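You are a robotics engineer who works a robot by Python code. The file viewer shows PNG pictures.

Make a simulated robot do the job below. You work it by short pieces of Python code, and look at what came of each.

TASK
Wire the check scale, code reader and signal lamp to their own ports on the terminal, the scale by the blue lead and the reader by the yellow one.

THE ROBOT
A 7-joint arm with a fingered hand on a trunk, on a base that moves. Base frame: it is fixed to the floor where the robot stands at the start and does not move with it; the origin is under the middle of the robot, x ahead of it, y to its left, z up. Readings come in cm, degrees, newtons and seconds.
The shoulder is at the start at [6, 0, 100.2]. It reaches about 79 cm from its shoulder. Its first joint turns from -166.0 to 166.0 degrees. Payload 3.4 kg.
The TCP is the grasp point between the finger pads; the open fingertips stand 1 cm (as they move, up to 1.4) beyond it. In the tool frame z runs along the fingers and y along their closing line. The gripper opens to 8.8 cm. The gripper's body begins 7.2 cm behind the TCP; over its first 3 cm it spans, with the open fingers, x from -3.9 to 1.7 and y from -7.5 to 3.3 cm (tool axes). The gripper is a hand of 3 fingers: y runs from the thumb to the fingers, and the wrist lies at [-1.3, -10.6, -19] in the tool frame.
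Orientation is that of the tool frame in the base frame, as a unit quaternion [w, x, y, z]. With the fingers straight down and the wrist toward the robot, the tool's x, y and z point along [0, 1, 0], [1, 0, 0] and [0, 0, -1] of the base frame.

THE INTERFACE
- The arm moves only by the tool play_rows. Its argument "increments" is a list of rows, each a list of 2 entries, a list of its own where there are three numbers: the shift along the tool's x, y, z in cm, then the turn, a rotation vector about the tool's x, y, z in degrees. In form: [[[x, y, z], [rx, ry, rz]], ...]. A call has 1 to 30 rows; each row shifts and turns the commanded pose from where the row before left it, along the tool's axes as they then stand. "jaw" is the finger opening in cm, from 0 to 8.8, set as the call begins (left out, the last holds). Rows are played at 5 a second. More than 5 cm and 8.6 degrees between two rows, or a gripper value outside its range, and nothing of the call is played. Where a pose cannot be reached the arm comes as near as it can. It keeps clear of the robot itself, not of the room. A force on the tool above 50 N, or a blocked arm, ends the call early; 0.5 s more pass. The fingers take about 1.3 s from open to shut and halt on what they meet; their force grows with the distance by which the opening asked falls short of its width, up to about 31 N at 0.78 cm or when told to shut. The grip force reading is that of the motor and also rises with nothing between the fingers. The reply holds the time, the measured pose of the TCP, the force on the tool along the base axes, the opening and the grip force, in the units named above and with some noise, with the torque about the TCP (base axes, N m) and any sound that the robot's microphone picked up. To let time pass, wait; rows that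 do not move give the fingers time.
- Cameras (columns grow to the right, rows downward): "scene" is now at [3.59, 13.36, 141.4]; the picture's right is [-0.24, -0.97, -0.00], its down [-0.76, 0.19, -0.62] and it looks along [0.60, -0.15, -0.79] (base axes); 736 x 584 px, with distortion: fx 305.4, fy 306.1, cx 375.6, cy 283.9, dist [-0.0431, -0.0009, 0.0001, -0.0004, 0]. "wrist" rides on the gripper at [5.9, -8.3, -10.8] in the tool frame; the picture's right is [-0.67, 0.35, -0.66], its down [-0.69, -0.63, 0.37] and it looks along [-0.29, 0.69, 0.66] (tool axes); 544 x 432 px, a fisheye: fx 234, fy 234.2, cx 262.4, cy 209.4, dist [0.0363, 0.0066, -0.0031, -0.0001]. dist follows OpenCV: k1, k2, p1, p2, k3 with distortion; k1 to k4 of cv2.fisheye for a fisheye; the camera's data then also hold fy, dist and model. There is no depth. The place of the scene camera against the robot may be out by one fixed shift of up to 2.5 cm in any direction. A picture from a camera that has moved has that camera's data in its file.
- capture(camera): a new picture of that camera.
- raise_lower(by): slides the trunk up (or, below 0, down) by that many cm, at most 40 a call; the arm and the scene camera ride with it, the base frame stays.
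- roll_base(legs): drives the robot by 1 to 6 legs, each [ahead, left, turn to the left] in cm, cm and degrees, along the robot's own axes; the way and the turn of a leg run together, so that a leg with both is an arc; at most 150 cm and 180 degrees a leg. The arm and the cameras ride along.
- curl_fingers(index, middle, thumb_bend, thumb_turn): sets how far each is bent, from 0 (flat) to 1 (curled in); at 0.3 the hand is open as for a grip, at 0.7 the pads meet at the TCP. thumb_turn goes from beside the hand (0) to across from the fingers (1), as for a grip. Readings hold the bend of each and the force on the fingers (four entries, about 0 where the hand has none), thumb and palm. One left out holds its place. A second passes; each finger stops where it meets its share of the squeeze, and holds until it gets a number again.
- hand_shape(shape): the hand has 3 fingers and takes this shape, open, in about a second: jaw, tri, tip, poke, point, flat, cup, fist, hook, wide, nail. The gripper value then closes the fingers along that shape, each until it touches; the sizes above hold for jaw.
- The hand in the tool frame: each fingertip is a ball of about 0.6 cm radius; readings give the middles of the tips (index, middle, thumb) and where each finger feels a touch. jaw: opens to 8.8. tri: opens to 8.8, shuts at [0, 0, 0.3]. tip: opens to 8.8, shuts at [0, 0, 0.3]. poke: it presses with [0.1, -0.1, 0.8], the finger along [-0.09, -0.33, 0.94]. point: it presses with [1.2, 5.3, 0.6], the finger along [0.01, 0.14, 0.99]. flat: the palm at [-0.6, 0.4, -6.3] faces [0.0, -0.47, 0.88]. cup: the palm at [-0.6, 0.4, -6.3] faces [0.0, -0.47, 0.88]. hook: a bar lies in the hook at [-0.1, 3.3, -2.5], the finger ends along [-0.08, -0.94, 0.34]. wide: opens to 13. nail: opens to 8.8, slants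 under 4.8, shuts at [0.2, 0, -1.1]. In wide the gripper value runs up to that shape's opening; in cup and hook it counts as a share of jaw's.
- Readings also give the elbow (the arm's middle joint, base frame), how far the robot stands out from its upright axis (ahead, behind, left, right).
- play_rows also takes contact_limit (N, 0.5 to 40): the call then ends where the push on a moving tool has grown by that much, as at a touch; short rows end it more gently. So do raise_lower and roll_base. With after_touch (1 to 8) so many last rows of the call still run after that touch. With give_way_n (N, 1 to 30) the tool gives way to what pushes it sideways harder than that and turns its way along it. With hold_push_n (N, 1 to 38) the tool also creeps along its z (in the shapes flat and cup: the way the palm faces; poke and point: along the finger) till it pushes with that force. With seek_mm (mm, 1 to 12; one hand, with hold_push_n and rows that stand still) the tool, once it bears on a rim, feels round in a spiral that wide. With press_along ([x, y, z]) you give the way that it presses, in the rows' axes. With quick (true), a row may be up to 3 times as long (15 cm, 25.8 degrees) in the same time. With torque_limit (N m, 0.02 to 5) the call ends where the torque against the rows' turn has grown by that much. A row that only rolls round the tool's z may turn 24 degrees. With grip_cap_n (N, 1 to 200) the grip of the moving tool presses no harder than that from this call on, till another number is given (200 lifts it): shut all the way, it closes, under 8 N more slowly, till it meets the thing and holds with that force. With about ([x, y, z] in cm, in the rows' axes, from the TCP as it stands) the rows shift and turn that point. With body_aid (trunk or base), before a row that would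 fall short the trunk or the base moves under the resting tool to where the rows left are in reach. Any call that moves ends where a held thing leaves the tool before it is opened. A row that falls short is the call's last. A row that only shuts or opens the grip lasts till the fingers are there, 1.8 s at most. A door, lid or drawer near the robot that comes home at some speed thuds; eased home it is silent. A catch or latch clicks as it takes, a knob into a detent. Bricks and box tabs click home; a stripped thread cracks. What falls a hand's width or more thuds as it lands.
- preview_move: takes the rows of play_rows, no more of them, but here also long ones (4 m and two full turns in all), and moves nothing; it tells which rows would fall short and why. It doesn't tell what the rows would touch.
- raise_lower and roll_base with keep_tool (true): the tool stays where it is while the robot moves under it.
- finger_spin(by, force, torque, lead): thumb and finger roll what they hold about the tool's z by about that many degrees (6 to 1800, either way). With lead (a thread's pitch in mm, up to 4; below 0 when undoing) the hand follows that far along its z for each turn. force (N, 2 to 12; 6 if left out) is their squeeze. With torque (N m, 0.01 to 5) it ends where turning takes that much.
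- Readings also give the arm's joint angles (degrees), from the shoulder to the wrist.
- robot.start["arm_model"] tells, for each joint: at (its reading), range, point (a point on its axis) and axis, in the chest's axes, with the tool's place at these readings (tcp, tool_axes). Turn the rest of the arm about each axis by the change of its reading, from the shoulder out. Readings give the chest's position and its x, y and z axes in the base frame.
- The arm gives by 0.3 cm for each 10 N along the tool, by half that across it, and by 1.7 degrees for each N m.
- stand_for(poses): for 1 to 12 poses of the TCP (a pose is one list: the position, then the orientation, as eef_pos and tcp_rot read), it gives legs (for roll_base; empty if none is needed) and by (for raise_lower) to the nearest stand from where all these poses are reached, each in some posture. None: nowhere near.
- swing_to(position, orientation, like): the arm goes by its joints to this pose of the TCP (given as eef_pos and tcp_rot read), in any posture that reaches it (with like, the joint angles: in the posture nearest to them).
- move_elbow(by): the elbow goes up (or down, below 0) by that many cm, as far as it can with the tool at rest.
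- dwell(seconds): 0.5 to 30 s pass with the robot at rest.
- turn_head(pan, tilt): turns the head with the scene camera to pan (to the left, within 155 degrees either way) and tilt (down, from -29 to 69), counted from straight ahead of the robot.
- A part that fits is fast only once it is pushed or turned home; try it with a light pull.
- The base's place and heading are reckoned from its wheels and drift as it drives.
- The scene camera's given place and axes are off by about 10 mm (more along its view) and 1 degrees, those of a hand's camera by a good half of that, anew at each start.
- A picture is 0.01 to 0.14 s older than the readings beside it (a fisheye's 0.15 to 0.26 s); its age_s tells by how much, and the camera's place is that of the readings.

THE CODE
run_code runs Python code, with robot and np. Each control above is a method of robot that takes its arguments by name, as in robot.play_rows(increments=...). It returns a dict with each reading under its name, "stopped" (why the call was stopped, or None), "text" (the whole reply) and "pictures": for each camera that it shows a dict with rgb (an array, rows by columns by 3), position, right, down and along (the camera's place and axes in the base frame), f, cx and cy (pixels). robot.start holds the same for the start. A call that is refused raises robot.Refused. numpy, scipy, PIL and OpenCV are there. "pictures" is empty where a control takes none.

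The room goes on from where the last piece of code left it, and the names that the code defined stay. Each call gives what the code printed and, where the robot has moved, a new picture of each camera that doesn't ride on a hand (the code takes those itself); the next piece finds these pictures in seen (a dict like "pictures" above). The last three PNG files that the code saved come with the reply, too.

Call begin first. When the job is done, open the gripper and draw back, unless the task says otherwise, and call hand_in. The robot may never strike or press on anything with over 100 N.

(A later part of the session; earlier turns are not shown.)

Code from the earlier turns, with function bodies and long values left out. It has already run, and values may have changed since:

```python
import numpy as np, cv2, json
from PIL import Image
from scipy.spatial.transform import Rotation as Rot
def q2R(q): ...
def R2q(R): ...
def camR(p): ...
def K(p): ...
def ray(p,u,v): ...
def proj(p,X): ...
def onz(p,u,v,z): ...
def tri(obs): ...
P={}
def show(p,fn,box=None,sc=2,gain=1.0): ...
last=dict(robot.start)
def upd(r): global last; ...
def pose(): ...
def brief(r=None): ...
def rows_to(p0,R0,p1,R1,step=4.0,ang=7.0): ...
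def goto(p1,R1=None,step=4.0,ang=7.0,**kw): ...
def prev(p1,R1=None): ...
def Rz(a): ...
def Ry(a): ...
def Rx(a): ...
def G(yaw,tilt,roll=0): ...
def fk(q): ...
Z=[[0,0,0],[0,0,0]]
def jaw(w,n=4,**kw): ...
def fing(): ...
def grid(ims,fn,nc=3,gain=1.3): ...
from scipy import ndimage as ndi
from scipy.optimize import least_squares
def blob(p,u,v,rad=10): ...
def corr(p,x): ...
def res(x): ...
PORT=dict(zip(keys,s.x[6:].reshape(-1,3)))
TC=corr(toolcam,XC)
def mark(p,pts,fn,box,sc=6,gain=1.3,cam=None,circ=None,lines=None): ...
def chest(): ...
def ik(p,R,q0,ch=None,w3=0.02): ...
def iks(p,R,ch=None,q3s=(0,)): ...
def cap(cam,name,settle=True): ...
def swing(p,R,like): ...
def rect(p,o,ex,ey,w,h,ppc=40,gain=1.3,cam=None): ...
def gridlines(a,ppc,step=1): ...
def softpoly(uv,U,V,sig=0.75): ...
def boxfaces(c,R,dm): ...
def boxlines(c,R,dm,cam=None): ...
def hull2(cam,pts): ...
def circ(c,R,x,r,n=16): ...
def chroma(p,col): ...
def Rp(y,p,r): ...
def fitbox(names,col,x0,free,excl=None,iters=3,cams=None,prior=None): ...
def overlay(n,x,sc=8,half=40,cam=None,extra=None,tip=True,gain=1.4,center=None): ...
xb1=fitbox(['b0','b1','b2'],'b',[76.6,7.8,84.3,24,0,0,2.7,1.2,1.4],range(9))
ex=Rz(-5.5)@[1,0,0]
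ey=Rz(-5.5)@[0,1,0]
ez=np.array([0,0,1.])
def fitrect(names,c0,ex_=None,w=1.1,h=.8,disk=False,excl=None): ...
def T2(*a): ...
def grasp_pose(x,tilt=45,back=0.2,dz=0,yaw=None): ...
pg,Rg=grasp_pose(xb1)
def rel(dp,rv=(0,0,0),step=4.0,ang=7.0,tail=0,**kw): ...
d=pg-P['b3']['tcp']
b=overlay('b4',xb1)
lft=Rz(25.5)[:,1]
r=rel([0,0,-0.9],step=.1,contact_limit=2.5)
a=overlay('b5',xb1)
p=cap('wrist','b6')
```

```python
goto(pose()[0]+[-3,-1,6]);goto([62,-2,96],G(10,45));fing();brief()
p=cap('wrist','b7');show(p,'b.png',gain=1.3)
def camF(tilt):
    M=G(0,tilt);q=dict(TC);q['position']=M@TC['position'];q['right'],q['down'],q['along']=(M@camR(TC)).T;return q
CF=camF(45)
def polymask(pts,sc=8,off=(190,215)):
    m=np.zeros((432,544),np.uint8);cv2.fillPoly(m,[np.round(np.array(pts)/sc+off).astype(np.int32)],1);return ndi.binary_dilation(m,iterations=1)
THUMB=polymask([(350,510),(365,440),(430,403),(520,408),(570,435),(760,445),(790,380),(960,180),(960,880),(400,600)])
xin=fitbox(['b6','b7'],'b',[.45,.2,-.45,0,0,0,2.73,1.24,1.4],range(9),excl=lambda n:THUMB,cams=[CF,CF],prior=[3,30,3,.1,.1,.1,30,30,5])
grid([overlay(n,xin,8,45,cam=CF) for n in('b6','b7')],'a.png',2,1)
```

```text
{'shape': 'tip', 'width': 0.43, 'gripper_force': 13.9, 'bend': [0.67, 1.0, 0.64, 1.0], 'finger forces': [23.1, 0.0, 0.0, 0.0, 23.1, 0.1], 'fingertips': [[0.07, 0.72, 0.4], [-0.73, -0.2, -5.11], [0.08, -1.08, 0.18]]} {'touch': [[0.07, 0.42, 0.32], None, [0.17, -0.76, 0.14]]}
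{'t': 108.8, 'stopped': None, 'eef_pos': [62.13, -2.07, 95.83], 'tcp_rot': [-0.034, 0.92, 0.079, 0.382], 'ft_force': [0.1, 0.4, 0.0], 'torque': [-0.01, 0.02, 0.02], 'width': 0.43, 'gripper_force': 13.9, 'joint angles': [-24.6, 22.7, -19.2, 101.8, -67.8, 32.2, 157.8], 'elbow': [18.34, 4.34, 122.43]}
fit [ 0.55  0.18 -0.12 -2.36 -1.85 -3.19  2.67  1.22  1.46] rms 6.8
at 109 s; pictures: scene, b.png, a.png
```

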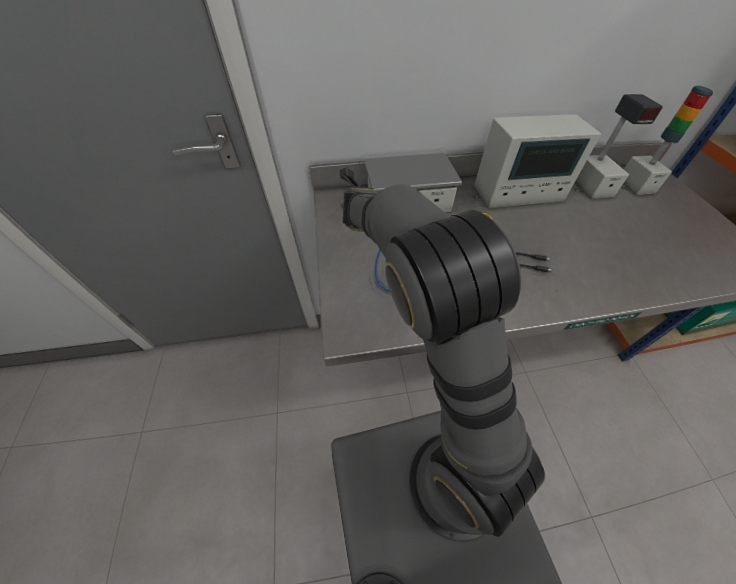

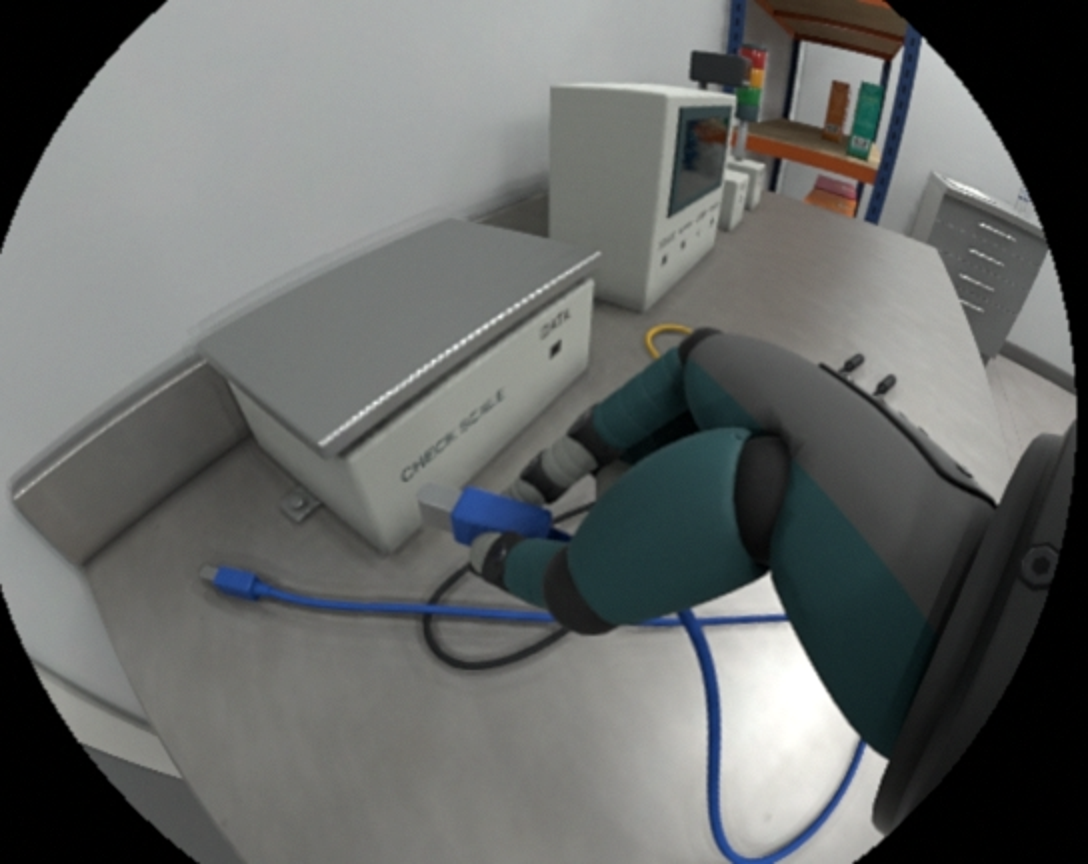

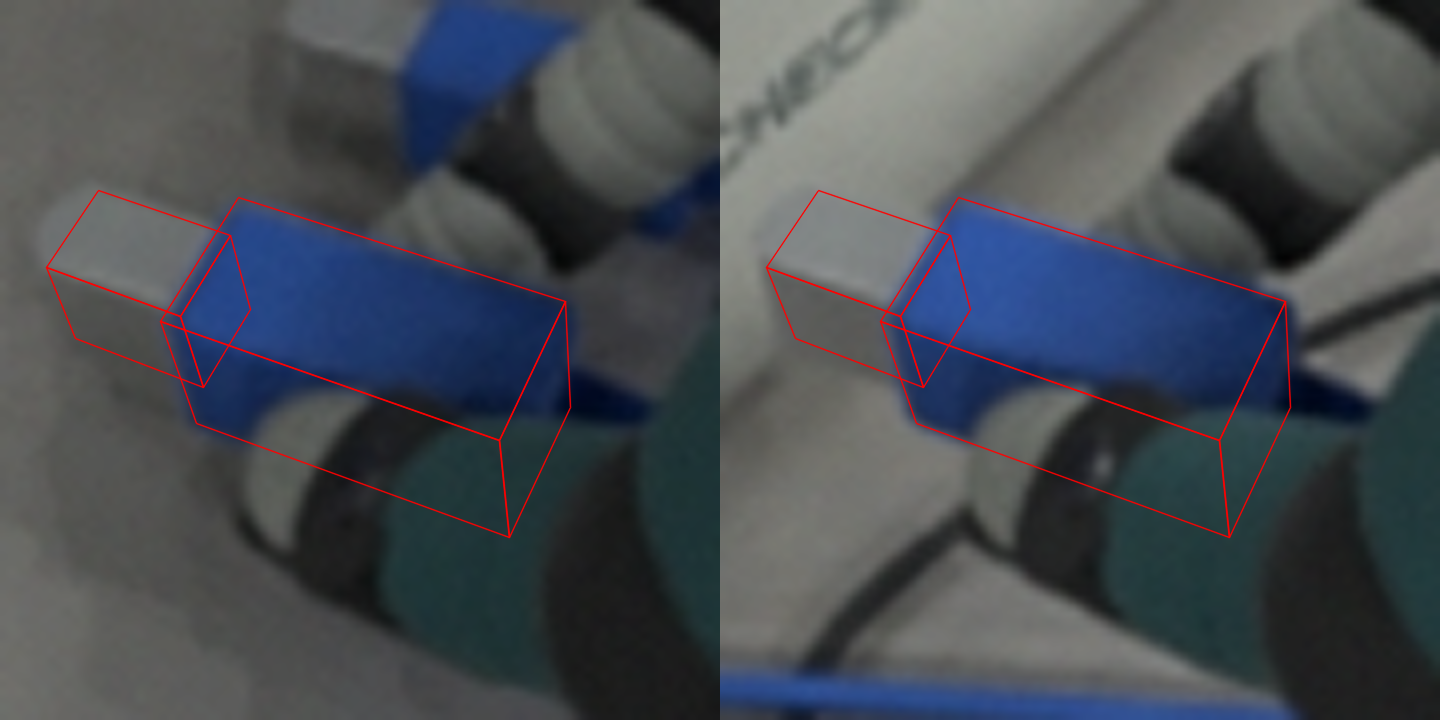

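```python
q=np.array(last['joint angles'])
for rl in(0,15,30,45,60,75,90):
    q,e=ik([60,-2-rl/9,96],G(10-15.5*rl/90,45,rl),q);print(rl,q,e)
goto([60,-7,96],G(2,45,45),ang=5);brief()
goto([58,-10,96],G(-5.5,45,90),ang=5);brief();fing()
r=upd(robot.roll_base(legs=[[2,-17,-5.3]],keep_tool=True));brief();print(last['robot x, y, heading'])
p=cap('wrist','b8');show(p,'b.png',gain=1.3)
```

```text
0 [-25.8  18.3 -19.2 107.4 -71.3  33.  160.9] 0.0
15 [-19.   16.7 -19.2 104.7 -42.8  25.8 139.6] 0.0
30 [-11.4  17.1 -19.2 101.6  -5.4  25.3 110. ] 0.0
45 [ -3.6  19.2 -19.2  98.4  25.7  31.7  87.4] 0.0
60 [  3.9  22.8 -19.2  95.2  46.3  41.7  75.9] 0.0
75 [ 10.6  27.6 -19.2  92.3  61.1  52.6  71.2] 0.0
90 [ 16.3  33.2 -19.2  89.7  73.1  63.5  70.1] 0.0
{'t': 112.0, 'stopped': None, 'eef_pos': [59.84, -6.99, 96.13], 'tcp_rot': [-0.361, 0.855, -0.132, 0.348], 'ft_force': [-1.0, -0.5, -0.4], 'torque': [0.04, 0.0, -0.01], 'width': 0.62, 'gripper_force': 13.6, 'joint angles': [21.3, 18.2, 9.9, 98.6, 8.0, 30.0, 100.0], 'elbow': [16.94, -3.84, 123.48]}
{'t': 115.4, 'stopped': None, 'eef_pos': [58.02, -10.06, 95.85], 'tcp_rot': [-0.64, 0.641, -0.301, 0.299], 'ft_force': [-0.5, -0.2, -0.1], 'torque': [0.02, -0.04, -0.01], 'width': 0.63, 'gripper_force': 14.7, 'joint angles': [52.2, 29.4, 27.4, 98.0, 52.3, 47.3, 76.0], 'elbow': [16.7, -11.18, 121.01]}
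{'shape': 'tip', 'width': 0.63, 'gripper_force': 14.7, 'bend': [0.67, 1.0, 0.64, 1.0], 'finger forces': [14.6, 0.0, 0.1, 0.0, 14.4, 0.0], 'fingertips': [[0.06, 0.89, 0.38], [-0.74, -0.19, -4.86], [0.08, -1.2, 0.2]]} {'touch': [[0.1, 0.45, 0.32], None, [0.15, -0.79, 0.14]]}
{'t': 119.5, 'stopped': None, 'eef_pos': [58.11, -9.79, 95.86], 'tcp_rot': [-0.638, 0.641, -0.301, 0.302], 'ft_force': [0.2, -0.3, -0.7], 'torque': [-0.01, -0.01, -0.02], 'width': 0.63, 'gripper_force': 14.3, 'joint angles': [40.0, 18.9, 43.9, 116.4, 67.6, 24.8, 75.7], 'elbow': [16.66, -23.48, 123.61]}
[1.64, -16.45, -5.1]
at 120 s; pictures: scene, b.png
```

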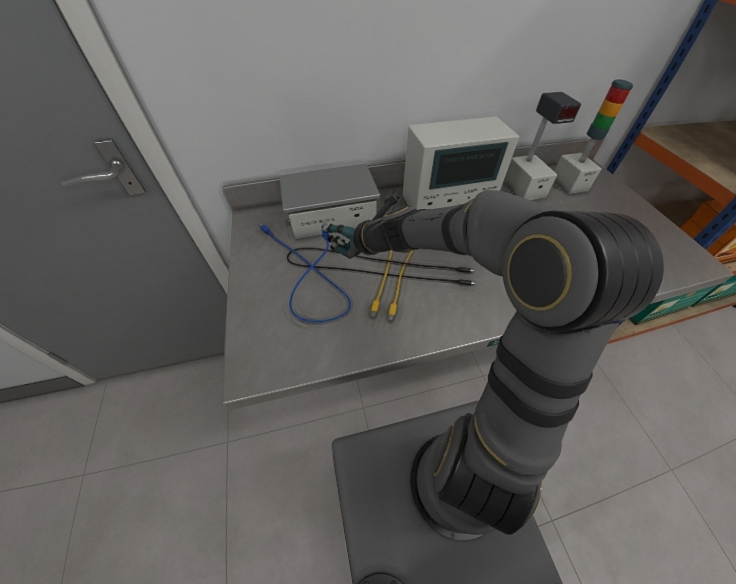

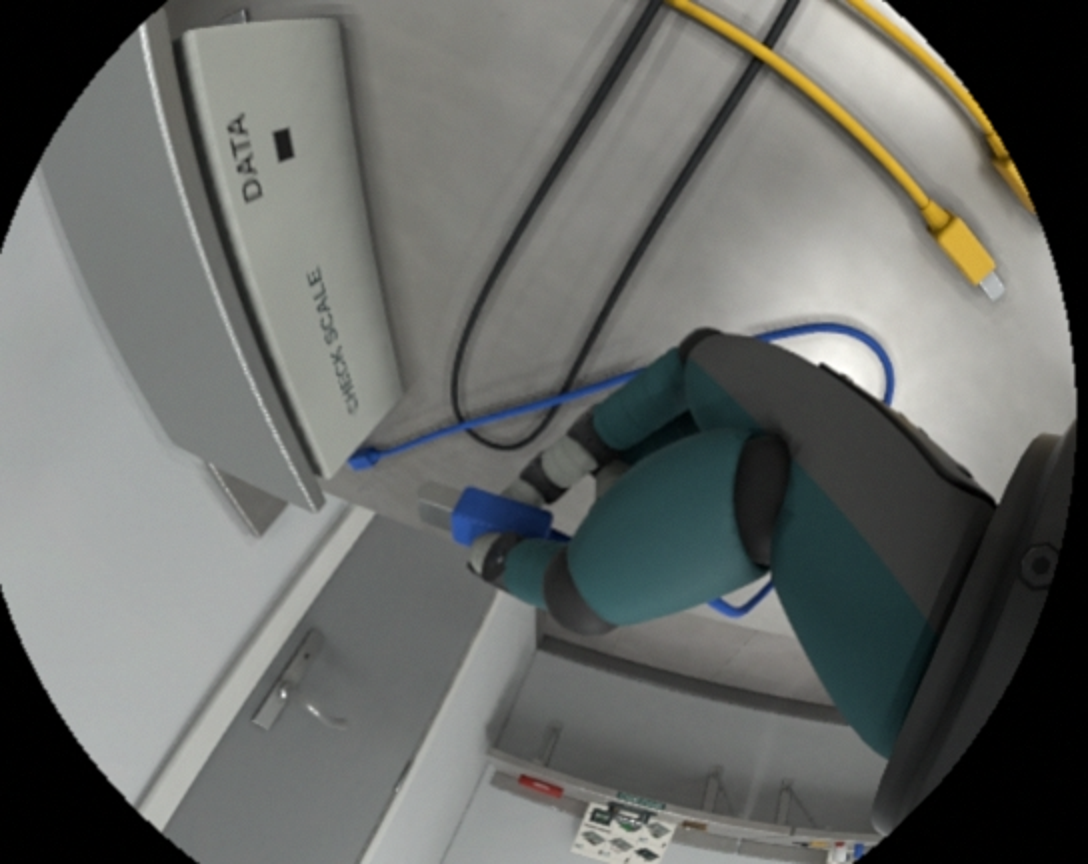

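```python
RI=G(-5.5,45,90)
def fwd(q=None):
    c,Rc=chest();t,r,pts=fk(last['joint angles']);return (pts@Rc.T+c).round(1)
for i,p_ in enumerate([[61,-13,92],[60,-22,94],[62.5,-24,90],[63.5,-19.8,89.5]]):
    r=goto(p_,RI,step=2,contact_limit=6)
    if r['stopped']: break
    cap('wrist','d%d'%i);print(last['eef_pos'],last['joint angles'])
print(fwd())
o=[]
for i in range(4):
    p=P['d%d'%i];u,v=proj(p,PORT['sc'])[0];a,b,m=blob(p,u,v,16);o.append((p,a,b));print(u,v,a,b,m)
X,e=tri(o);print(X,e)
grid([P['d%d'%i]['rgb'] for i in range(4)],'a.png',2)
```

```text
[61.07, -13.02, 92.12] [38.2, 30.8, 39.2, 108.9, 63.4, 23.9, 71.5]
[59.95, -22.0, 93.91] [44.9, 29.2, 32.5, 104.3, 56.9, 38.2, 73.3]
[62.49, -24.07, 89.9] [41.7, 39.7, 29.3, 95.8, 53.9, 36.9, 71.8]
[63.54, -19.73, 89.68] [37.8, 39.6, 31.5, 97.8, 56.4, 31.1, 72.0]
[[  7.3 -17.5  84.2]
 [  7.3 -17.5  99.6]
 [ 11.  -20.9 105.6]
 [ 22.4 -29.  117.8]
 [ 31.9 -30.6 113.7]
 [ 48.1 -30.8 100.1]
 [ 52.4 -27.2  95.9]]
143.4280604737055 122.94848925270303 141.5135952125211 121.08598537159224 173
181.22769248071165 201.90108014540567 180.72096122991317 200.78559374402488 76
183.38329121863725 252.28737619446127 183.78138145315486 251.22442638623326 70
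173.03795628028604 219.8730045494063 172.55164576953447 219.3460197667166 134
[ 70.56418206 -20.59735987  88.69594438] [0.08, 0.02, 0.09, 0.04]
at 135 s; pictures: scene, a.png
```

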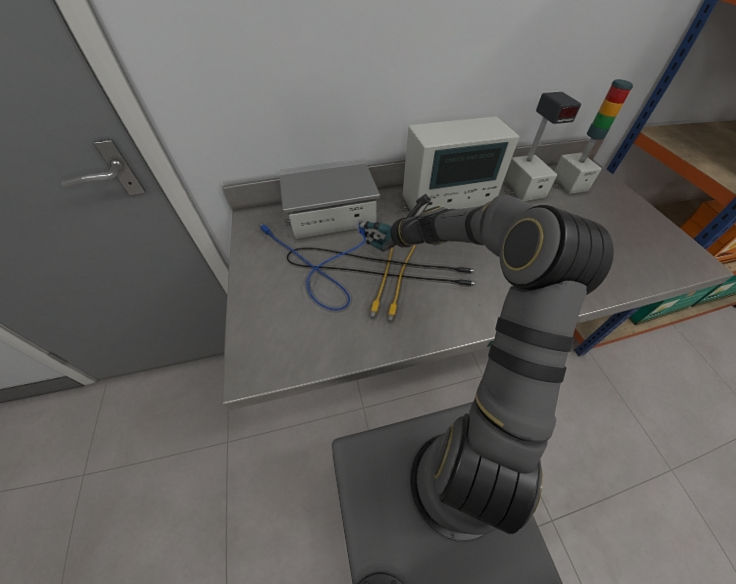

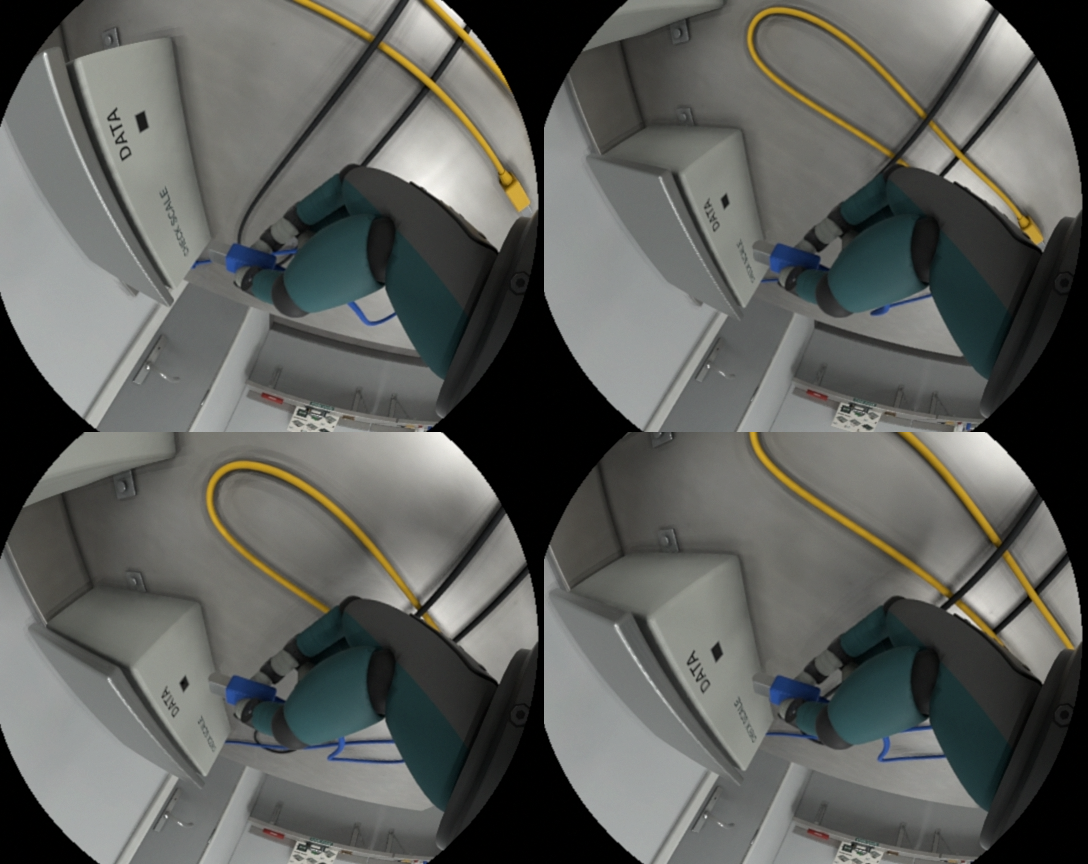

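```python
PORT['sc']=X.copy()
xin=fitbox(['d3','d2'],'b',[.6,.05,-.35,0,0,0,2.73,1.24,1.46],range(6),excl=lambda n:THUMB,cams=[CF,CF],prior=[3,3,3,.1,.1,.1,0,0,0])
TIP=[1.35,.8,1.17]
show(P['d3'],'_t.png',(190,215,290,305),7,1.8);t=np.array(Image.open('_t.png'))[:630,:630]
grid([overlay('d3',xin,7,45,cam=CF,gain=1.8),t],'a.png',2,1)
ims=[gridlines(rect(P[n],[71,-14.5,83.6],-ey,-ex,26,5,50),50) for n in('b8','d0','d3','c7')]
grid(ims,'b.png',1,1)
```

```text
fit [ 0.7  -0.04 -0.53 -1.61  2.89  6.35  2.73  1.24  1.46] rms 6.5
at 135 s; pictures: a.png, b.png
```

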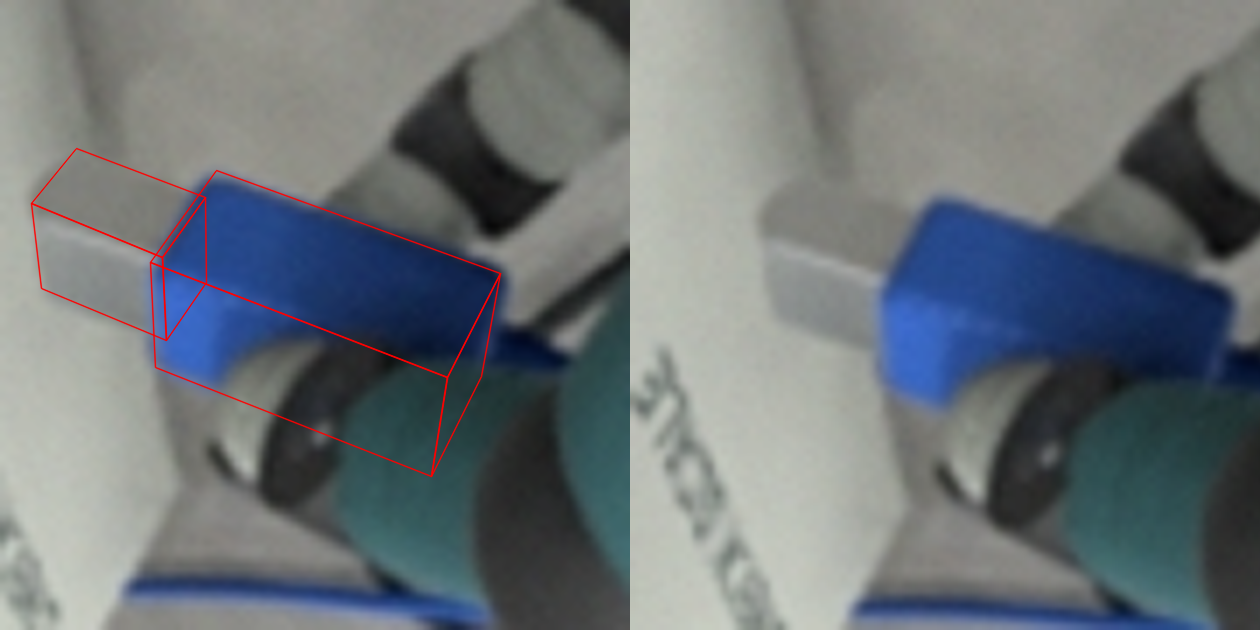

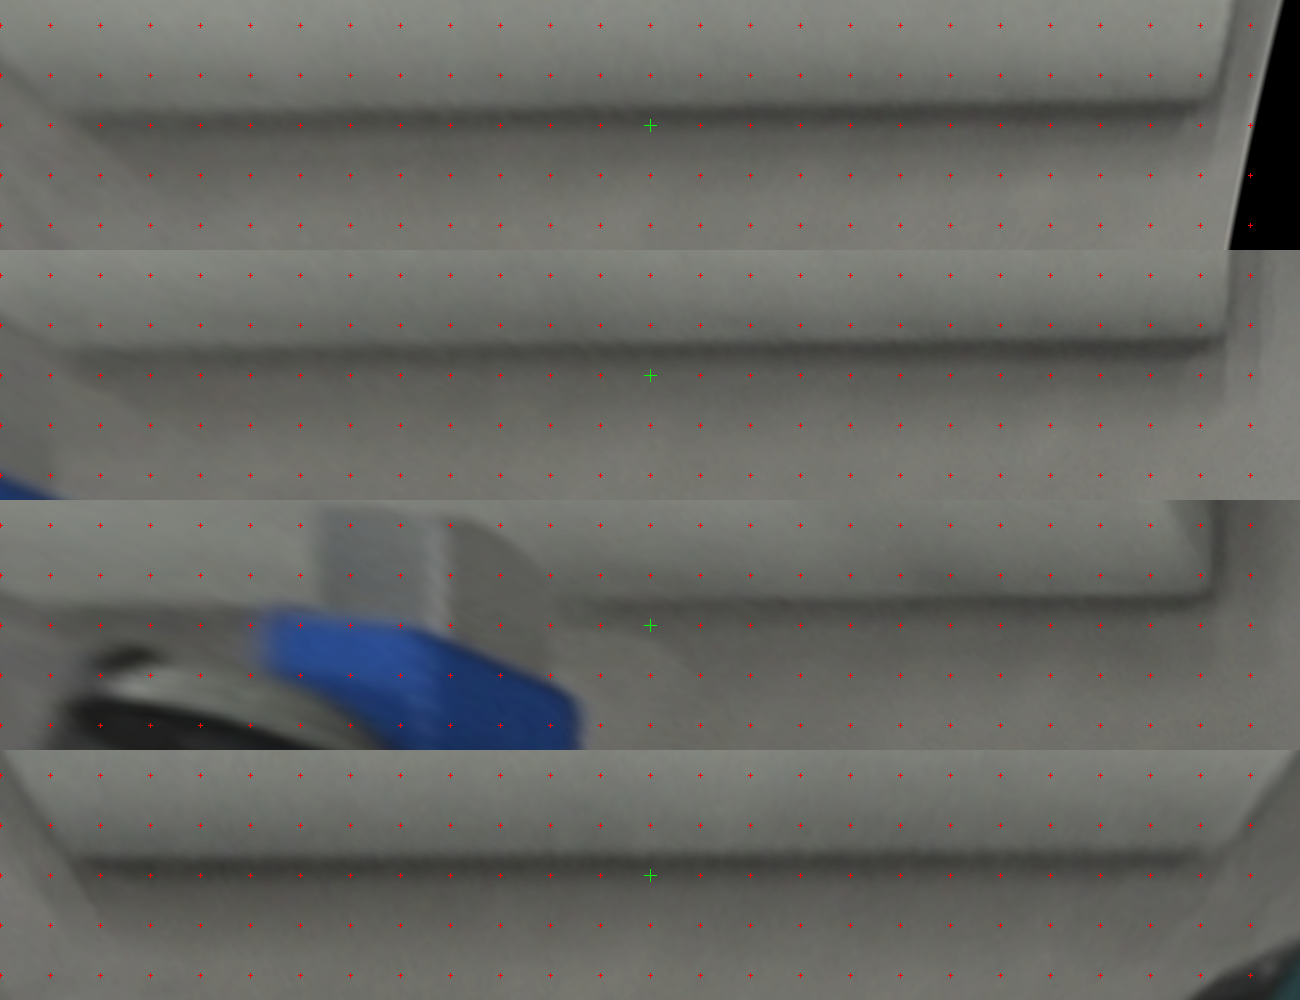

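```python
def pedges(dm):
    L,W,H=np.array(dm)/2;l,w,h=TIP[0],TIP[1]/2,TIP[2]/2
    return [((L-.25,-W,H),(0,-W,H),'c',1),((0,-W,H),(-L+.25,-W,H),'c',1),((L,-W+.15,H),(L,W-.15,H),'c',1),((L,W,H-.2),(L,W,-H+.25),'c',1),
     ((-L,-W,H-.1),(-L,-W,H-.6),'c',.7),((L-.15,W,H),(L-.7,W,H),'b',.7),((L-.15,W,-H),(L-.45,W,-H),'c',.7),
     ((L+.3,-w,h),(L+.9,-w,h),'l',.6),((L+.2,w,h),(L+.9,w,h),'l',.4),((L+.3,w,-h),(L+.9,w,-h),'l',.6)]
def edgefit(names,cam,col,x0,edges=None,sig=(.3,.3,.3,3,3,3),rng=2.5,verbose=True,free=6):
    x=np.array(x0,float);xp=x.copy()
    for it in range(3):
        meas=[]
        for n in names:
            p=P[n];a=p['rgb'].astype(float);ch={'c':chroma(p,col),'l':a.mean(2),'b':a[...,2 if col=='b' else 0]};R=Rp(*x[3:6]);cm=cam or p
            for j,(A,B,c,w) in enumerate(edges or pedges(x[6:9])):
                pts=np.linspace(A,B,8);uv=proj(cm,x[:3]+pts@R.T);t=uv[-1]-uv[0];t/=np.linalg.norm(t);nr=np.array([-t[1],t[0]])
                s=np.arange(-rng-1,rng+1.01,.1);q=uv[:,None,:]+s[None,:,None]*nr
                pr=ndi.map_coordinates(ch[c],[q[...,1],q[...,0]],order=3,mode='nearest').mean(0)
                g=np.abs(ndi.gaussian_filter1d(pr,5,order=1,mode='nearest'))*10;g[np.abs(s)>rng]=0;k=g.argmax()
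                if g[k]<2.5 or abs(s[k])>rng-.15: continue
                meas.append((cm,pts.mean(0),nr,proj(cm,x[:3]+R@pts.mean(0))[0]+s[k]*nr,w,j))
        def f(z):
            R=Rp(*z[3:6]);return np.r_[[w*(proj(cm,z[:3]+R@m)[0]-uv)@nr/.35/np.sqrt(len(names)) for cm,m,nr,uv,w,j in meas],(z-xp[:6])/np.array(sig)]
        s=least_squares(f,x[:6],loss='soft_l1');x[:6]=s.x
    if verbose: print('efit',x.round(2),'tip',(x[:3]+Rp(*x[3:6])[:,0]*(x[6]/2+TIP[0])).round(2),[(m[5],round(e*.35,1)) for m,e in zip(meas,s.fun)][:10])
    return x
x00=[.6,.05,-.35,0,0,0,2.73,1.24,1.46]
xs=[edgefit([n],CF,'b',x00) for n in('b5','b6','b7','b8','d1','d2','d3')]
xin=edgefit(['d1','d2','d3'],CF,'b',x00)
grid([overlay('d3',xin,8,40,cam=CF,gain=1.8),overlay('b7',xs[2],8,40,cam=CF,gain=1.8)],'a.png',2,1)
```

```text
efit [ 0.54  0.11 -0.24 -0.13  0.37 -2.91  2.73  1.24  1.46] tip [ 3.25  0.11 -0.22] [(0, np.float64(-0.2)), (1, np.float64(0.1)), (2, np.float64(-0.0)), (3, np.float64(-0.0)), (4, np.float64(0.1)), (5, np.float64(-0.1)), (6, np.float64(0.1)), (7, np.float64(-0.3)), (8, np.float64(0.1))]
efit [ 0.56  0.09 -0.27 -0.29  0.39 -2.65  2.73  1.24  1.46] tip [ 3.27  0.08 -0.25] [(0, np.float64(-0.1)), (1, np.float64(0.1)), (2, np.float64(-0.0)), (3, np.float64(-0.0)), (4, np.float64(0.0)), (5, np.float64(-0.1)), (6, np.float64(0.0)), (7, np.float64(-0.2)), (8, np.float64(0.1))]
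efit [ 0.61  0.03 -0.34  0.37 -0.03 -0.21  2.73  1.24  1.46] tip [ 3.32  0.04 -0.34] [(0, np.float64(0.0)), (1, np.float64(-0.1)), (2, np.float64(-0.0)), (3, np.float64(-0.0)), (4, np.float64(0.0)), (5, np.float64(0.0)), (6, np.float64(0.3)), (8, np.float64(0.0)), (9, np.float64(0.3))]
efit [ 0.58  0.09 -0.29 -0.63  1.26 -0.44  2.73  1.24  1.46] tip [ 3.29  0.06 -0.24] [(0, np.float64(-0.2)), (1, np.float64(0.1)), (2, np.float64(0.1)), (3, np.float64(-0.1)), (4, np.float64(0.0)), (6, np.float64(0.2)), (7, np.float64(-0.4)), (8, np.float64(0.1)), (9, np.float64(0.1))]
efit [ 0.58  0.08 -0.32 -1.84  1.22  6.08  2.73  1.24  1.46] tip [ 3.29 -0.   -0.26] [(0, np.float64(-0.5)), (1, np.float64(-0.0)), (2, np.float64(-0.1)), (3, np.float64(-0.1)), (4, np.float64(0.3)), (5, np.float64(0.5)), (6, np.float64(0.4)), (7, np.float64(0.0)), (8, np.float64(0.0)), (9, np.float64(0.1))]
efit [ 0.58  0.08 -0.31 -2.3   1.53  4.24  2.73  1.24  1.46] tip [ 3.29 -0.03 -0.24] [(0, np.float64(-0.6)), (1, np.float64(0.0)), (2, np.float64(-0.0)), (3, np.float64(-0.1)), (4, np.float64(0.3)), (5, np.float64(0.6)), (6, np.float64(0.2)), (7, np.float64(0.1)), (8, np.float64(0.0)), (9, np.float64(-0.1))]
efit [ 0.58  0.09 -0.32 -1.95  1.46  6.35  2.73  1.24  1.46] tip [ 3.29 -0.   -0.26] [(0, np.float64(-0.4)), (1, np.float64(-0.0)), (2, np.float64(-0.0)), (3, np.float64(-0.1)), (4, np.float64(0.3)), (5, np.float64(0.6)), (6, np.float64(0.4)), (7, np.float64(0.1)), (8, np.float64(0.0)), (9, np.float64(0.1))]
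efit [ 0.58  0.08 -0.33 -2.13  1.35  6.03  2.73  1.24  1.46] tip [ 3.3  -0.02 -0.26] [(0, np.float64(-0.3)), (1, np.float64(0.0)), (2, np.float64(-0.1)), (3, np.float64(-0.1)), (4, np.float64(0.2)), (5, np.float64(0.3)), (6, np.float64(0.2)), (7, np.float64(0.0)), (8, np.float64(0.0)), (9, np.float64(0.1))]
at 135 s; pictures: a.png
```

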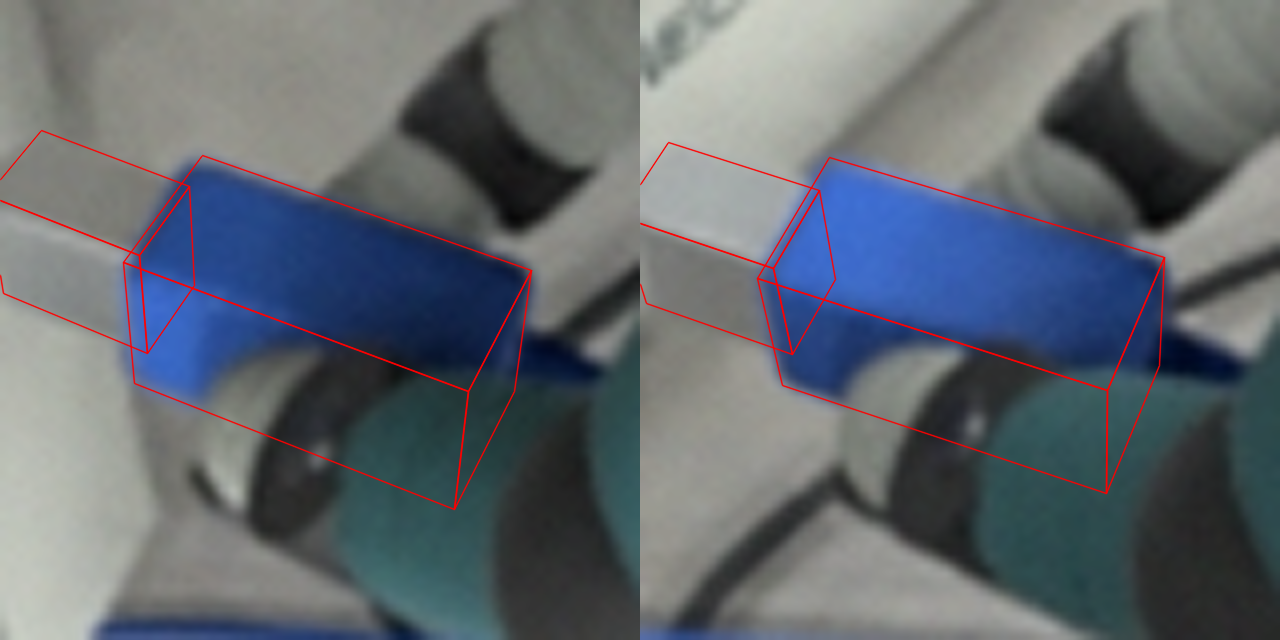

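```python
xin=np.array([.59,.07,-.31,-.5,.7,0,2.73,1.24,1.46]);TILT=45
def setface(y):
    global ex,ey,YAW
    YAW=y;ex=Rz(y)[:,0];ey=Rz(y)[:,1]
setface(-4.9)
def tipF(x=None):
    x=xin if x is None else x;return x[:3]+Rp(*x[3:6])[:,0]*(x[6]/2+TIP[0])
def ins_pose(port,gap,roll=90):
    RF=Rz(YAW)@Rx(roll)@Rp(*xin[3:6]).T;return port-ex*gap-RF@tipF(),RF@G(0,TILT)
def offset(n,port,rad=14):
    p=P[n];u,v=proj(p,port)[0];a,b,m=blob(p,u,v,rad);o,d=ray(p,a,b);X=o+d*((port-o)@ex)/(d@ex)
    tip=p['tcp']+p['Rt']@G(0,TILT).T@tipF();e=X-tip
    print('port seen',X.round(2),'area',m,'port-tip (along,left,up)',np.round([e@ex,e@ey,e[2]],2));return e,X
def view(n,port,sc=7,half=50,w=1.3,h=.9,fn='a.png'):
    p=P[n];RF=p['Rt']@G(0,TILT).T;R=RF@Rp(*xin[3:6]);c=p['tcp']+RF@xin[:3]
    L=boxlines(c,R,xin[6:9],p)+boxlines(c+R[:,0]*(xin[6]+TIP[0])/2,R,TIP,p)
    q=[port+a*w/2*ey+b*h/2*ez for a,b in((1,1),(1,-1),(-1,-1),(-1,1))];L+=[(q[i],q[(i+1)%4]) for i in range(4)]
    box=(175,200,295,300);mark(p,[],'_t.png',box,sc,1.6,lines=L);a=np.array(Image.open('_t.png'));mark(p,[],'_t.png',box,sc,1.6);b=np.array(Image.open('_t.png'))
    import os;os.remove('_t.png');Image.fromarray(np.hstack([a,b])).save(fn)
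pi_,Ri=ins_pose(PORT['sc'],1.5)
goto(pi_,Ri,step=1,contact_limit=4);brief()
cap('wrist','e0');e,X=offset('e0',PORT['sc']);view('e0',PORT['sc']);print(last['mean force'])
```

```text
{'t': 136.2, 'stopped': None, 'eef_pos': [65.71, -20.42, 88.51], 'tcp_rot': [0.645, -0.643, 0.292, -0.292], 'ft_force': [0.0, 0.3, -0.4], 'torque': [-0.02, 0.02, 0.01], 'width': 0.63, 'gripper_force': 13.8, 'joint angles': [34.5, 45.4, 28.4, 89.2, 52.7, 34.5, 74.4], 'elbow': [24.28, -29.56, 115.66]}
port seen [ 70.54 -20.9   88.77] area 126 port-tip (along,left,up) [ 1.48 -0.3   0.22]
[-0.04, -0.06, -0.09]
at 137 s; pictures: scene, a.png
```

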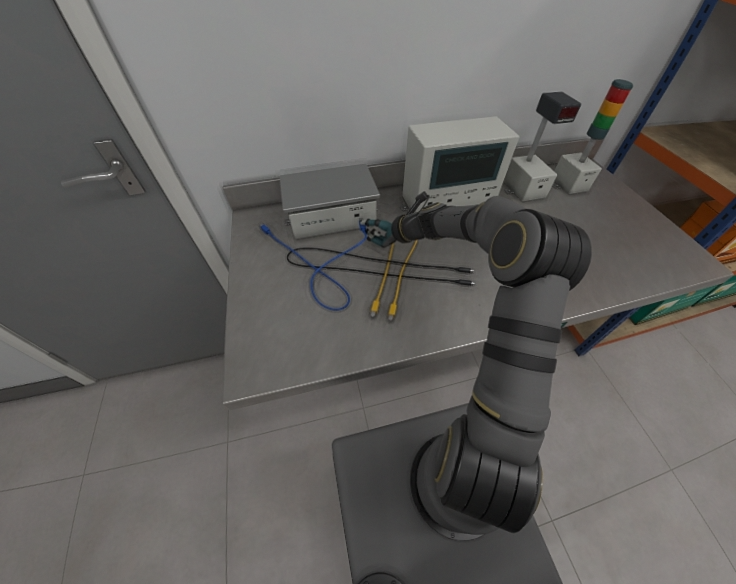

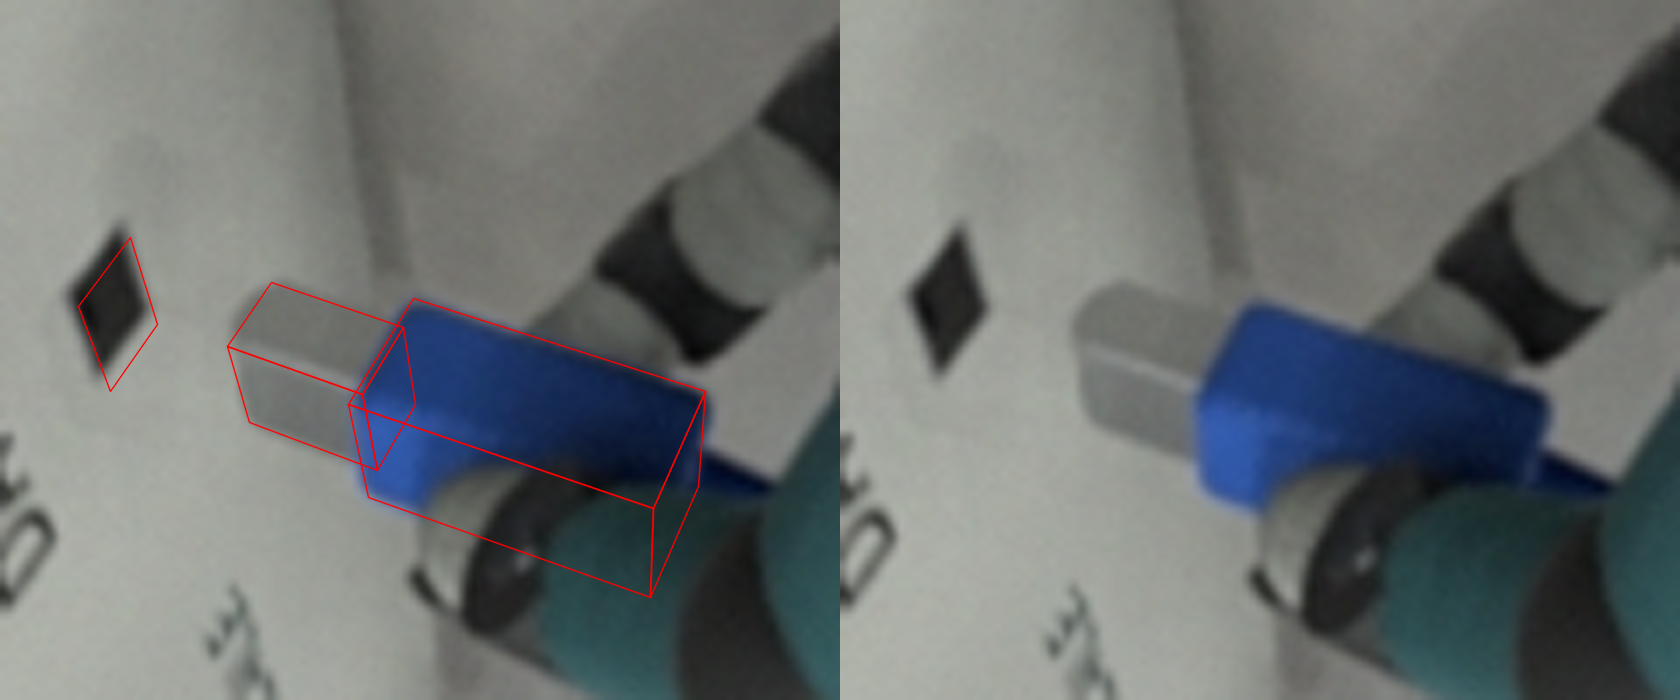

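```python
for i in range(6):
    p=cap('wrist','_t');u,v=proj(p,PORT['sc'])[0];print(p['tcp'].round(2),last['eef_pos'],np.round(blob(p,u,v,14),2),np.round([u,v],1),last['chest position'])
```

```text
[ 65.77 -20.54  88.51] [65.71, -20.43, 88.51] [190.04 242.5  127.  ] [191.6 244.6] [1.29, -16.93, 99.54]
[ 65.77 -20.54  88.51] [65.71, -20.43, 88.51] [190.05 242.51 127.  ] [191.7 244.6] [1.29, -16.93, 99.54]
[ 65.77 -20.54  88.51] [65.71, -20.43, 88.51] [190.03 242.51 127.  ] [191.6 244.6] [1.29, -16.93, 99.54]
[ 65.77 -20.54  88.51] [65.71, -20.43, 88.51] [190.04 242.5  126.  ] [191.6 244.6] [1.29, -16.93, 99.54]
[ 65.77 -20.54  88.51] [65.71, -20.43, 88.51] [190.04 242.5  127.  ] [191.6 244.6] [1.29, -16.93, 99.54]
[ 65.77 -20.54  88.51] [65.71, -20.43, 88.51] [190.04 242.52 127.  ] [191.6 244.6] [1.29, -16.93, 99.54]
at 140 s; pictures: scene
```

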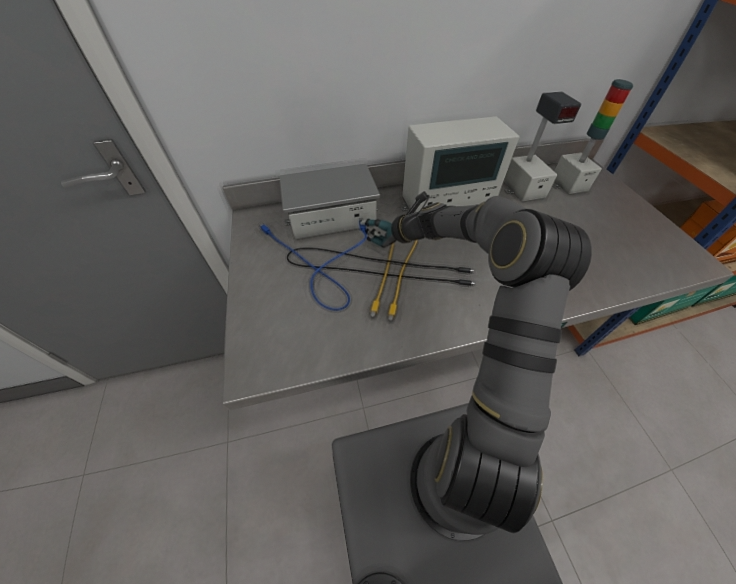

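```python
o=[]
for n in('d0','d1','d2','d3','e0'):
    p=P[n];u,v=proj(p,PORT['sc'])[0];a,b,m=blob(p,u,v,16);o.append((p,a,b))
X,e=tri(o);print(X,e);PORT['sc']=X
e,_=offset('e0',X)
rel(e-ex*0.5,step=.3,contact_limit=3);brief()
cap('wrist','e1');e,_=offset('e1',X,9);view('e1',X);print(last['mean force'])
```

```text
[ 70.68065878 -20.54337444  88.61571572] [0.08, 0.02, 0.1, 0.08, 0.12]
port seen [ 70.66 -20.75  88.67] area 126 port-tip (along,left,up) [ 1.6  -0.13  0.11]
{'t': 141.1, 'stopped': None, 'eef_pos': [66.6, -20.83, 88.65], 'tcp_rot': [0.644, -0.644, 0.292, -0.292], 'ft_force': [-0.4, 0.2, -0.2], 'torque': [0.02, -0.02, 0.01], 'width': 0.63, 'gripper_force': 14.1, 'joint angles': [32.8, 47.0, 27.0, 85.6, 51.3, 35.6, 76.5], 'elbow': [24.73, -29.1, 115.43]}
port seen [ 70.67 -20.62  88.6 ] area 106 port-tip (along,left,up) [ 0.62  0.22 -0.03]
[0.26, 0.22, -0.14]
at 142 s; pictures: scene, a.png
```

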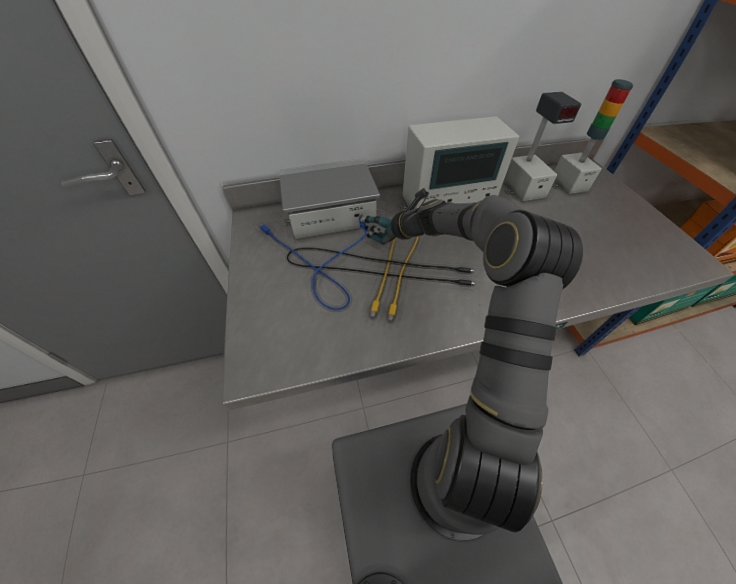

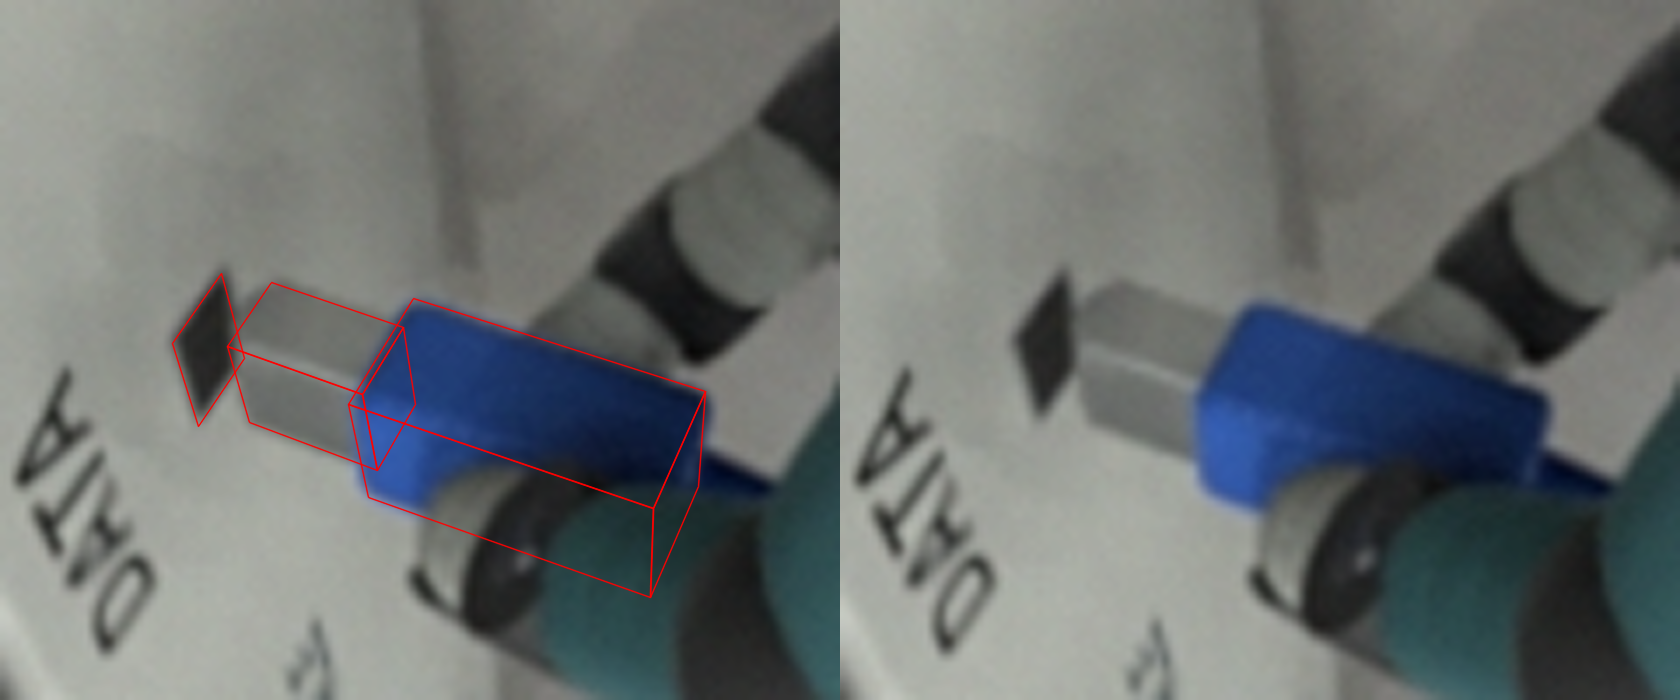

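```python
def st(n,port):
    p=cap('wrist',n);tip=p['tcp']+p['Rt']@G(0,TILT).T@tipF();e=port-tip;tip2=pose()[0]+pose()[1]@G(0,TILT).T@tipF();e2=port-tip2;F=np.array(last['mean force'])
    print('port-tip',np.round([e@ex,e@ey,e[2]],2),np.round([e2@ex,e2@ey,e2[2]],2),'F(along,left,up)',np.round([F@ex,F@ey,F[2]],1),'T',last['torque'],'grip',last['finger forces'],last.get('sound'));return p
rel(ey*.17+ex*.2,step=.2,contact_limit=3);st('e2',X)
r=rel(ex*1.0,step=.1,contact_limit=4);st('e3',X);view('e3',X)
```

```text
port-tip [ 0.34 -0.08 -0.02] [ 0.4   0.03 -0.02] F(along,left,up) [ 0.1 -0.3 -0.4] T [0.03, -0.02, 0.04] grip [14.5, 0.0, 0.1, 0.0, 14.5, 0.0] None
STOP stopped in row 10: the force on the tool changed by as much as was asked; the commanded pose now lies on the row's line, as far along as the tool got
port-tip [-0.16  0.05 -0.06] [-0.13  0.17 -0.2 ] F(along,left,up) [-1.1 -0.3 -0.4] T [0.03, 0.02, 0.01] grip [13.6, 0.1, 0.0, 0.1, 12.7, 0.0] None
at 147 s; pictures: scene, a.png
```

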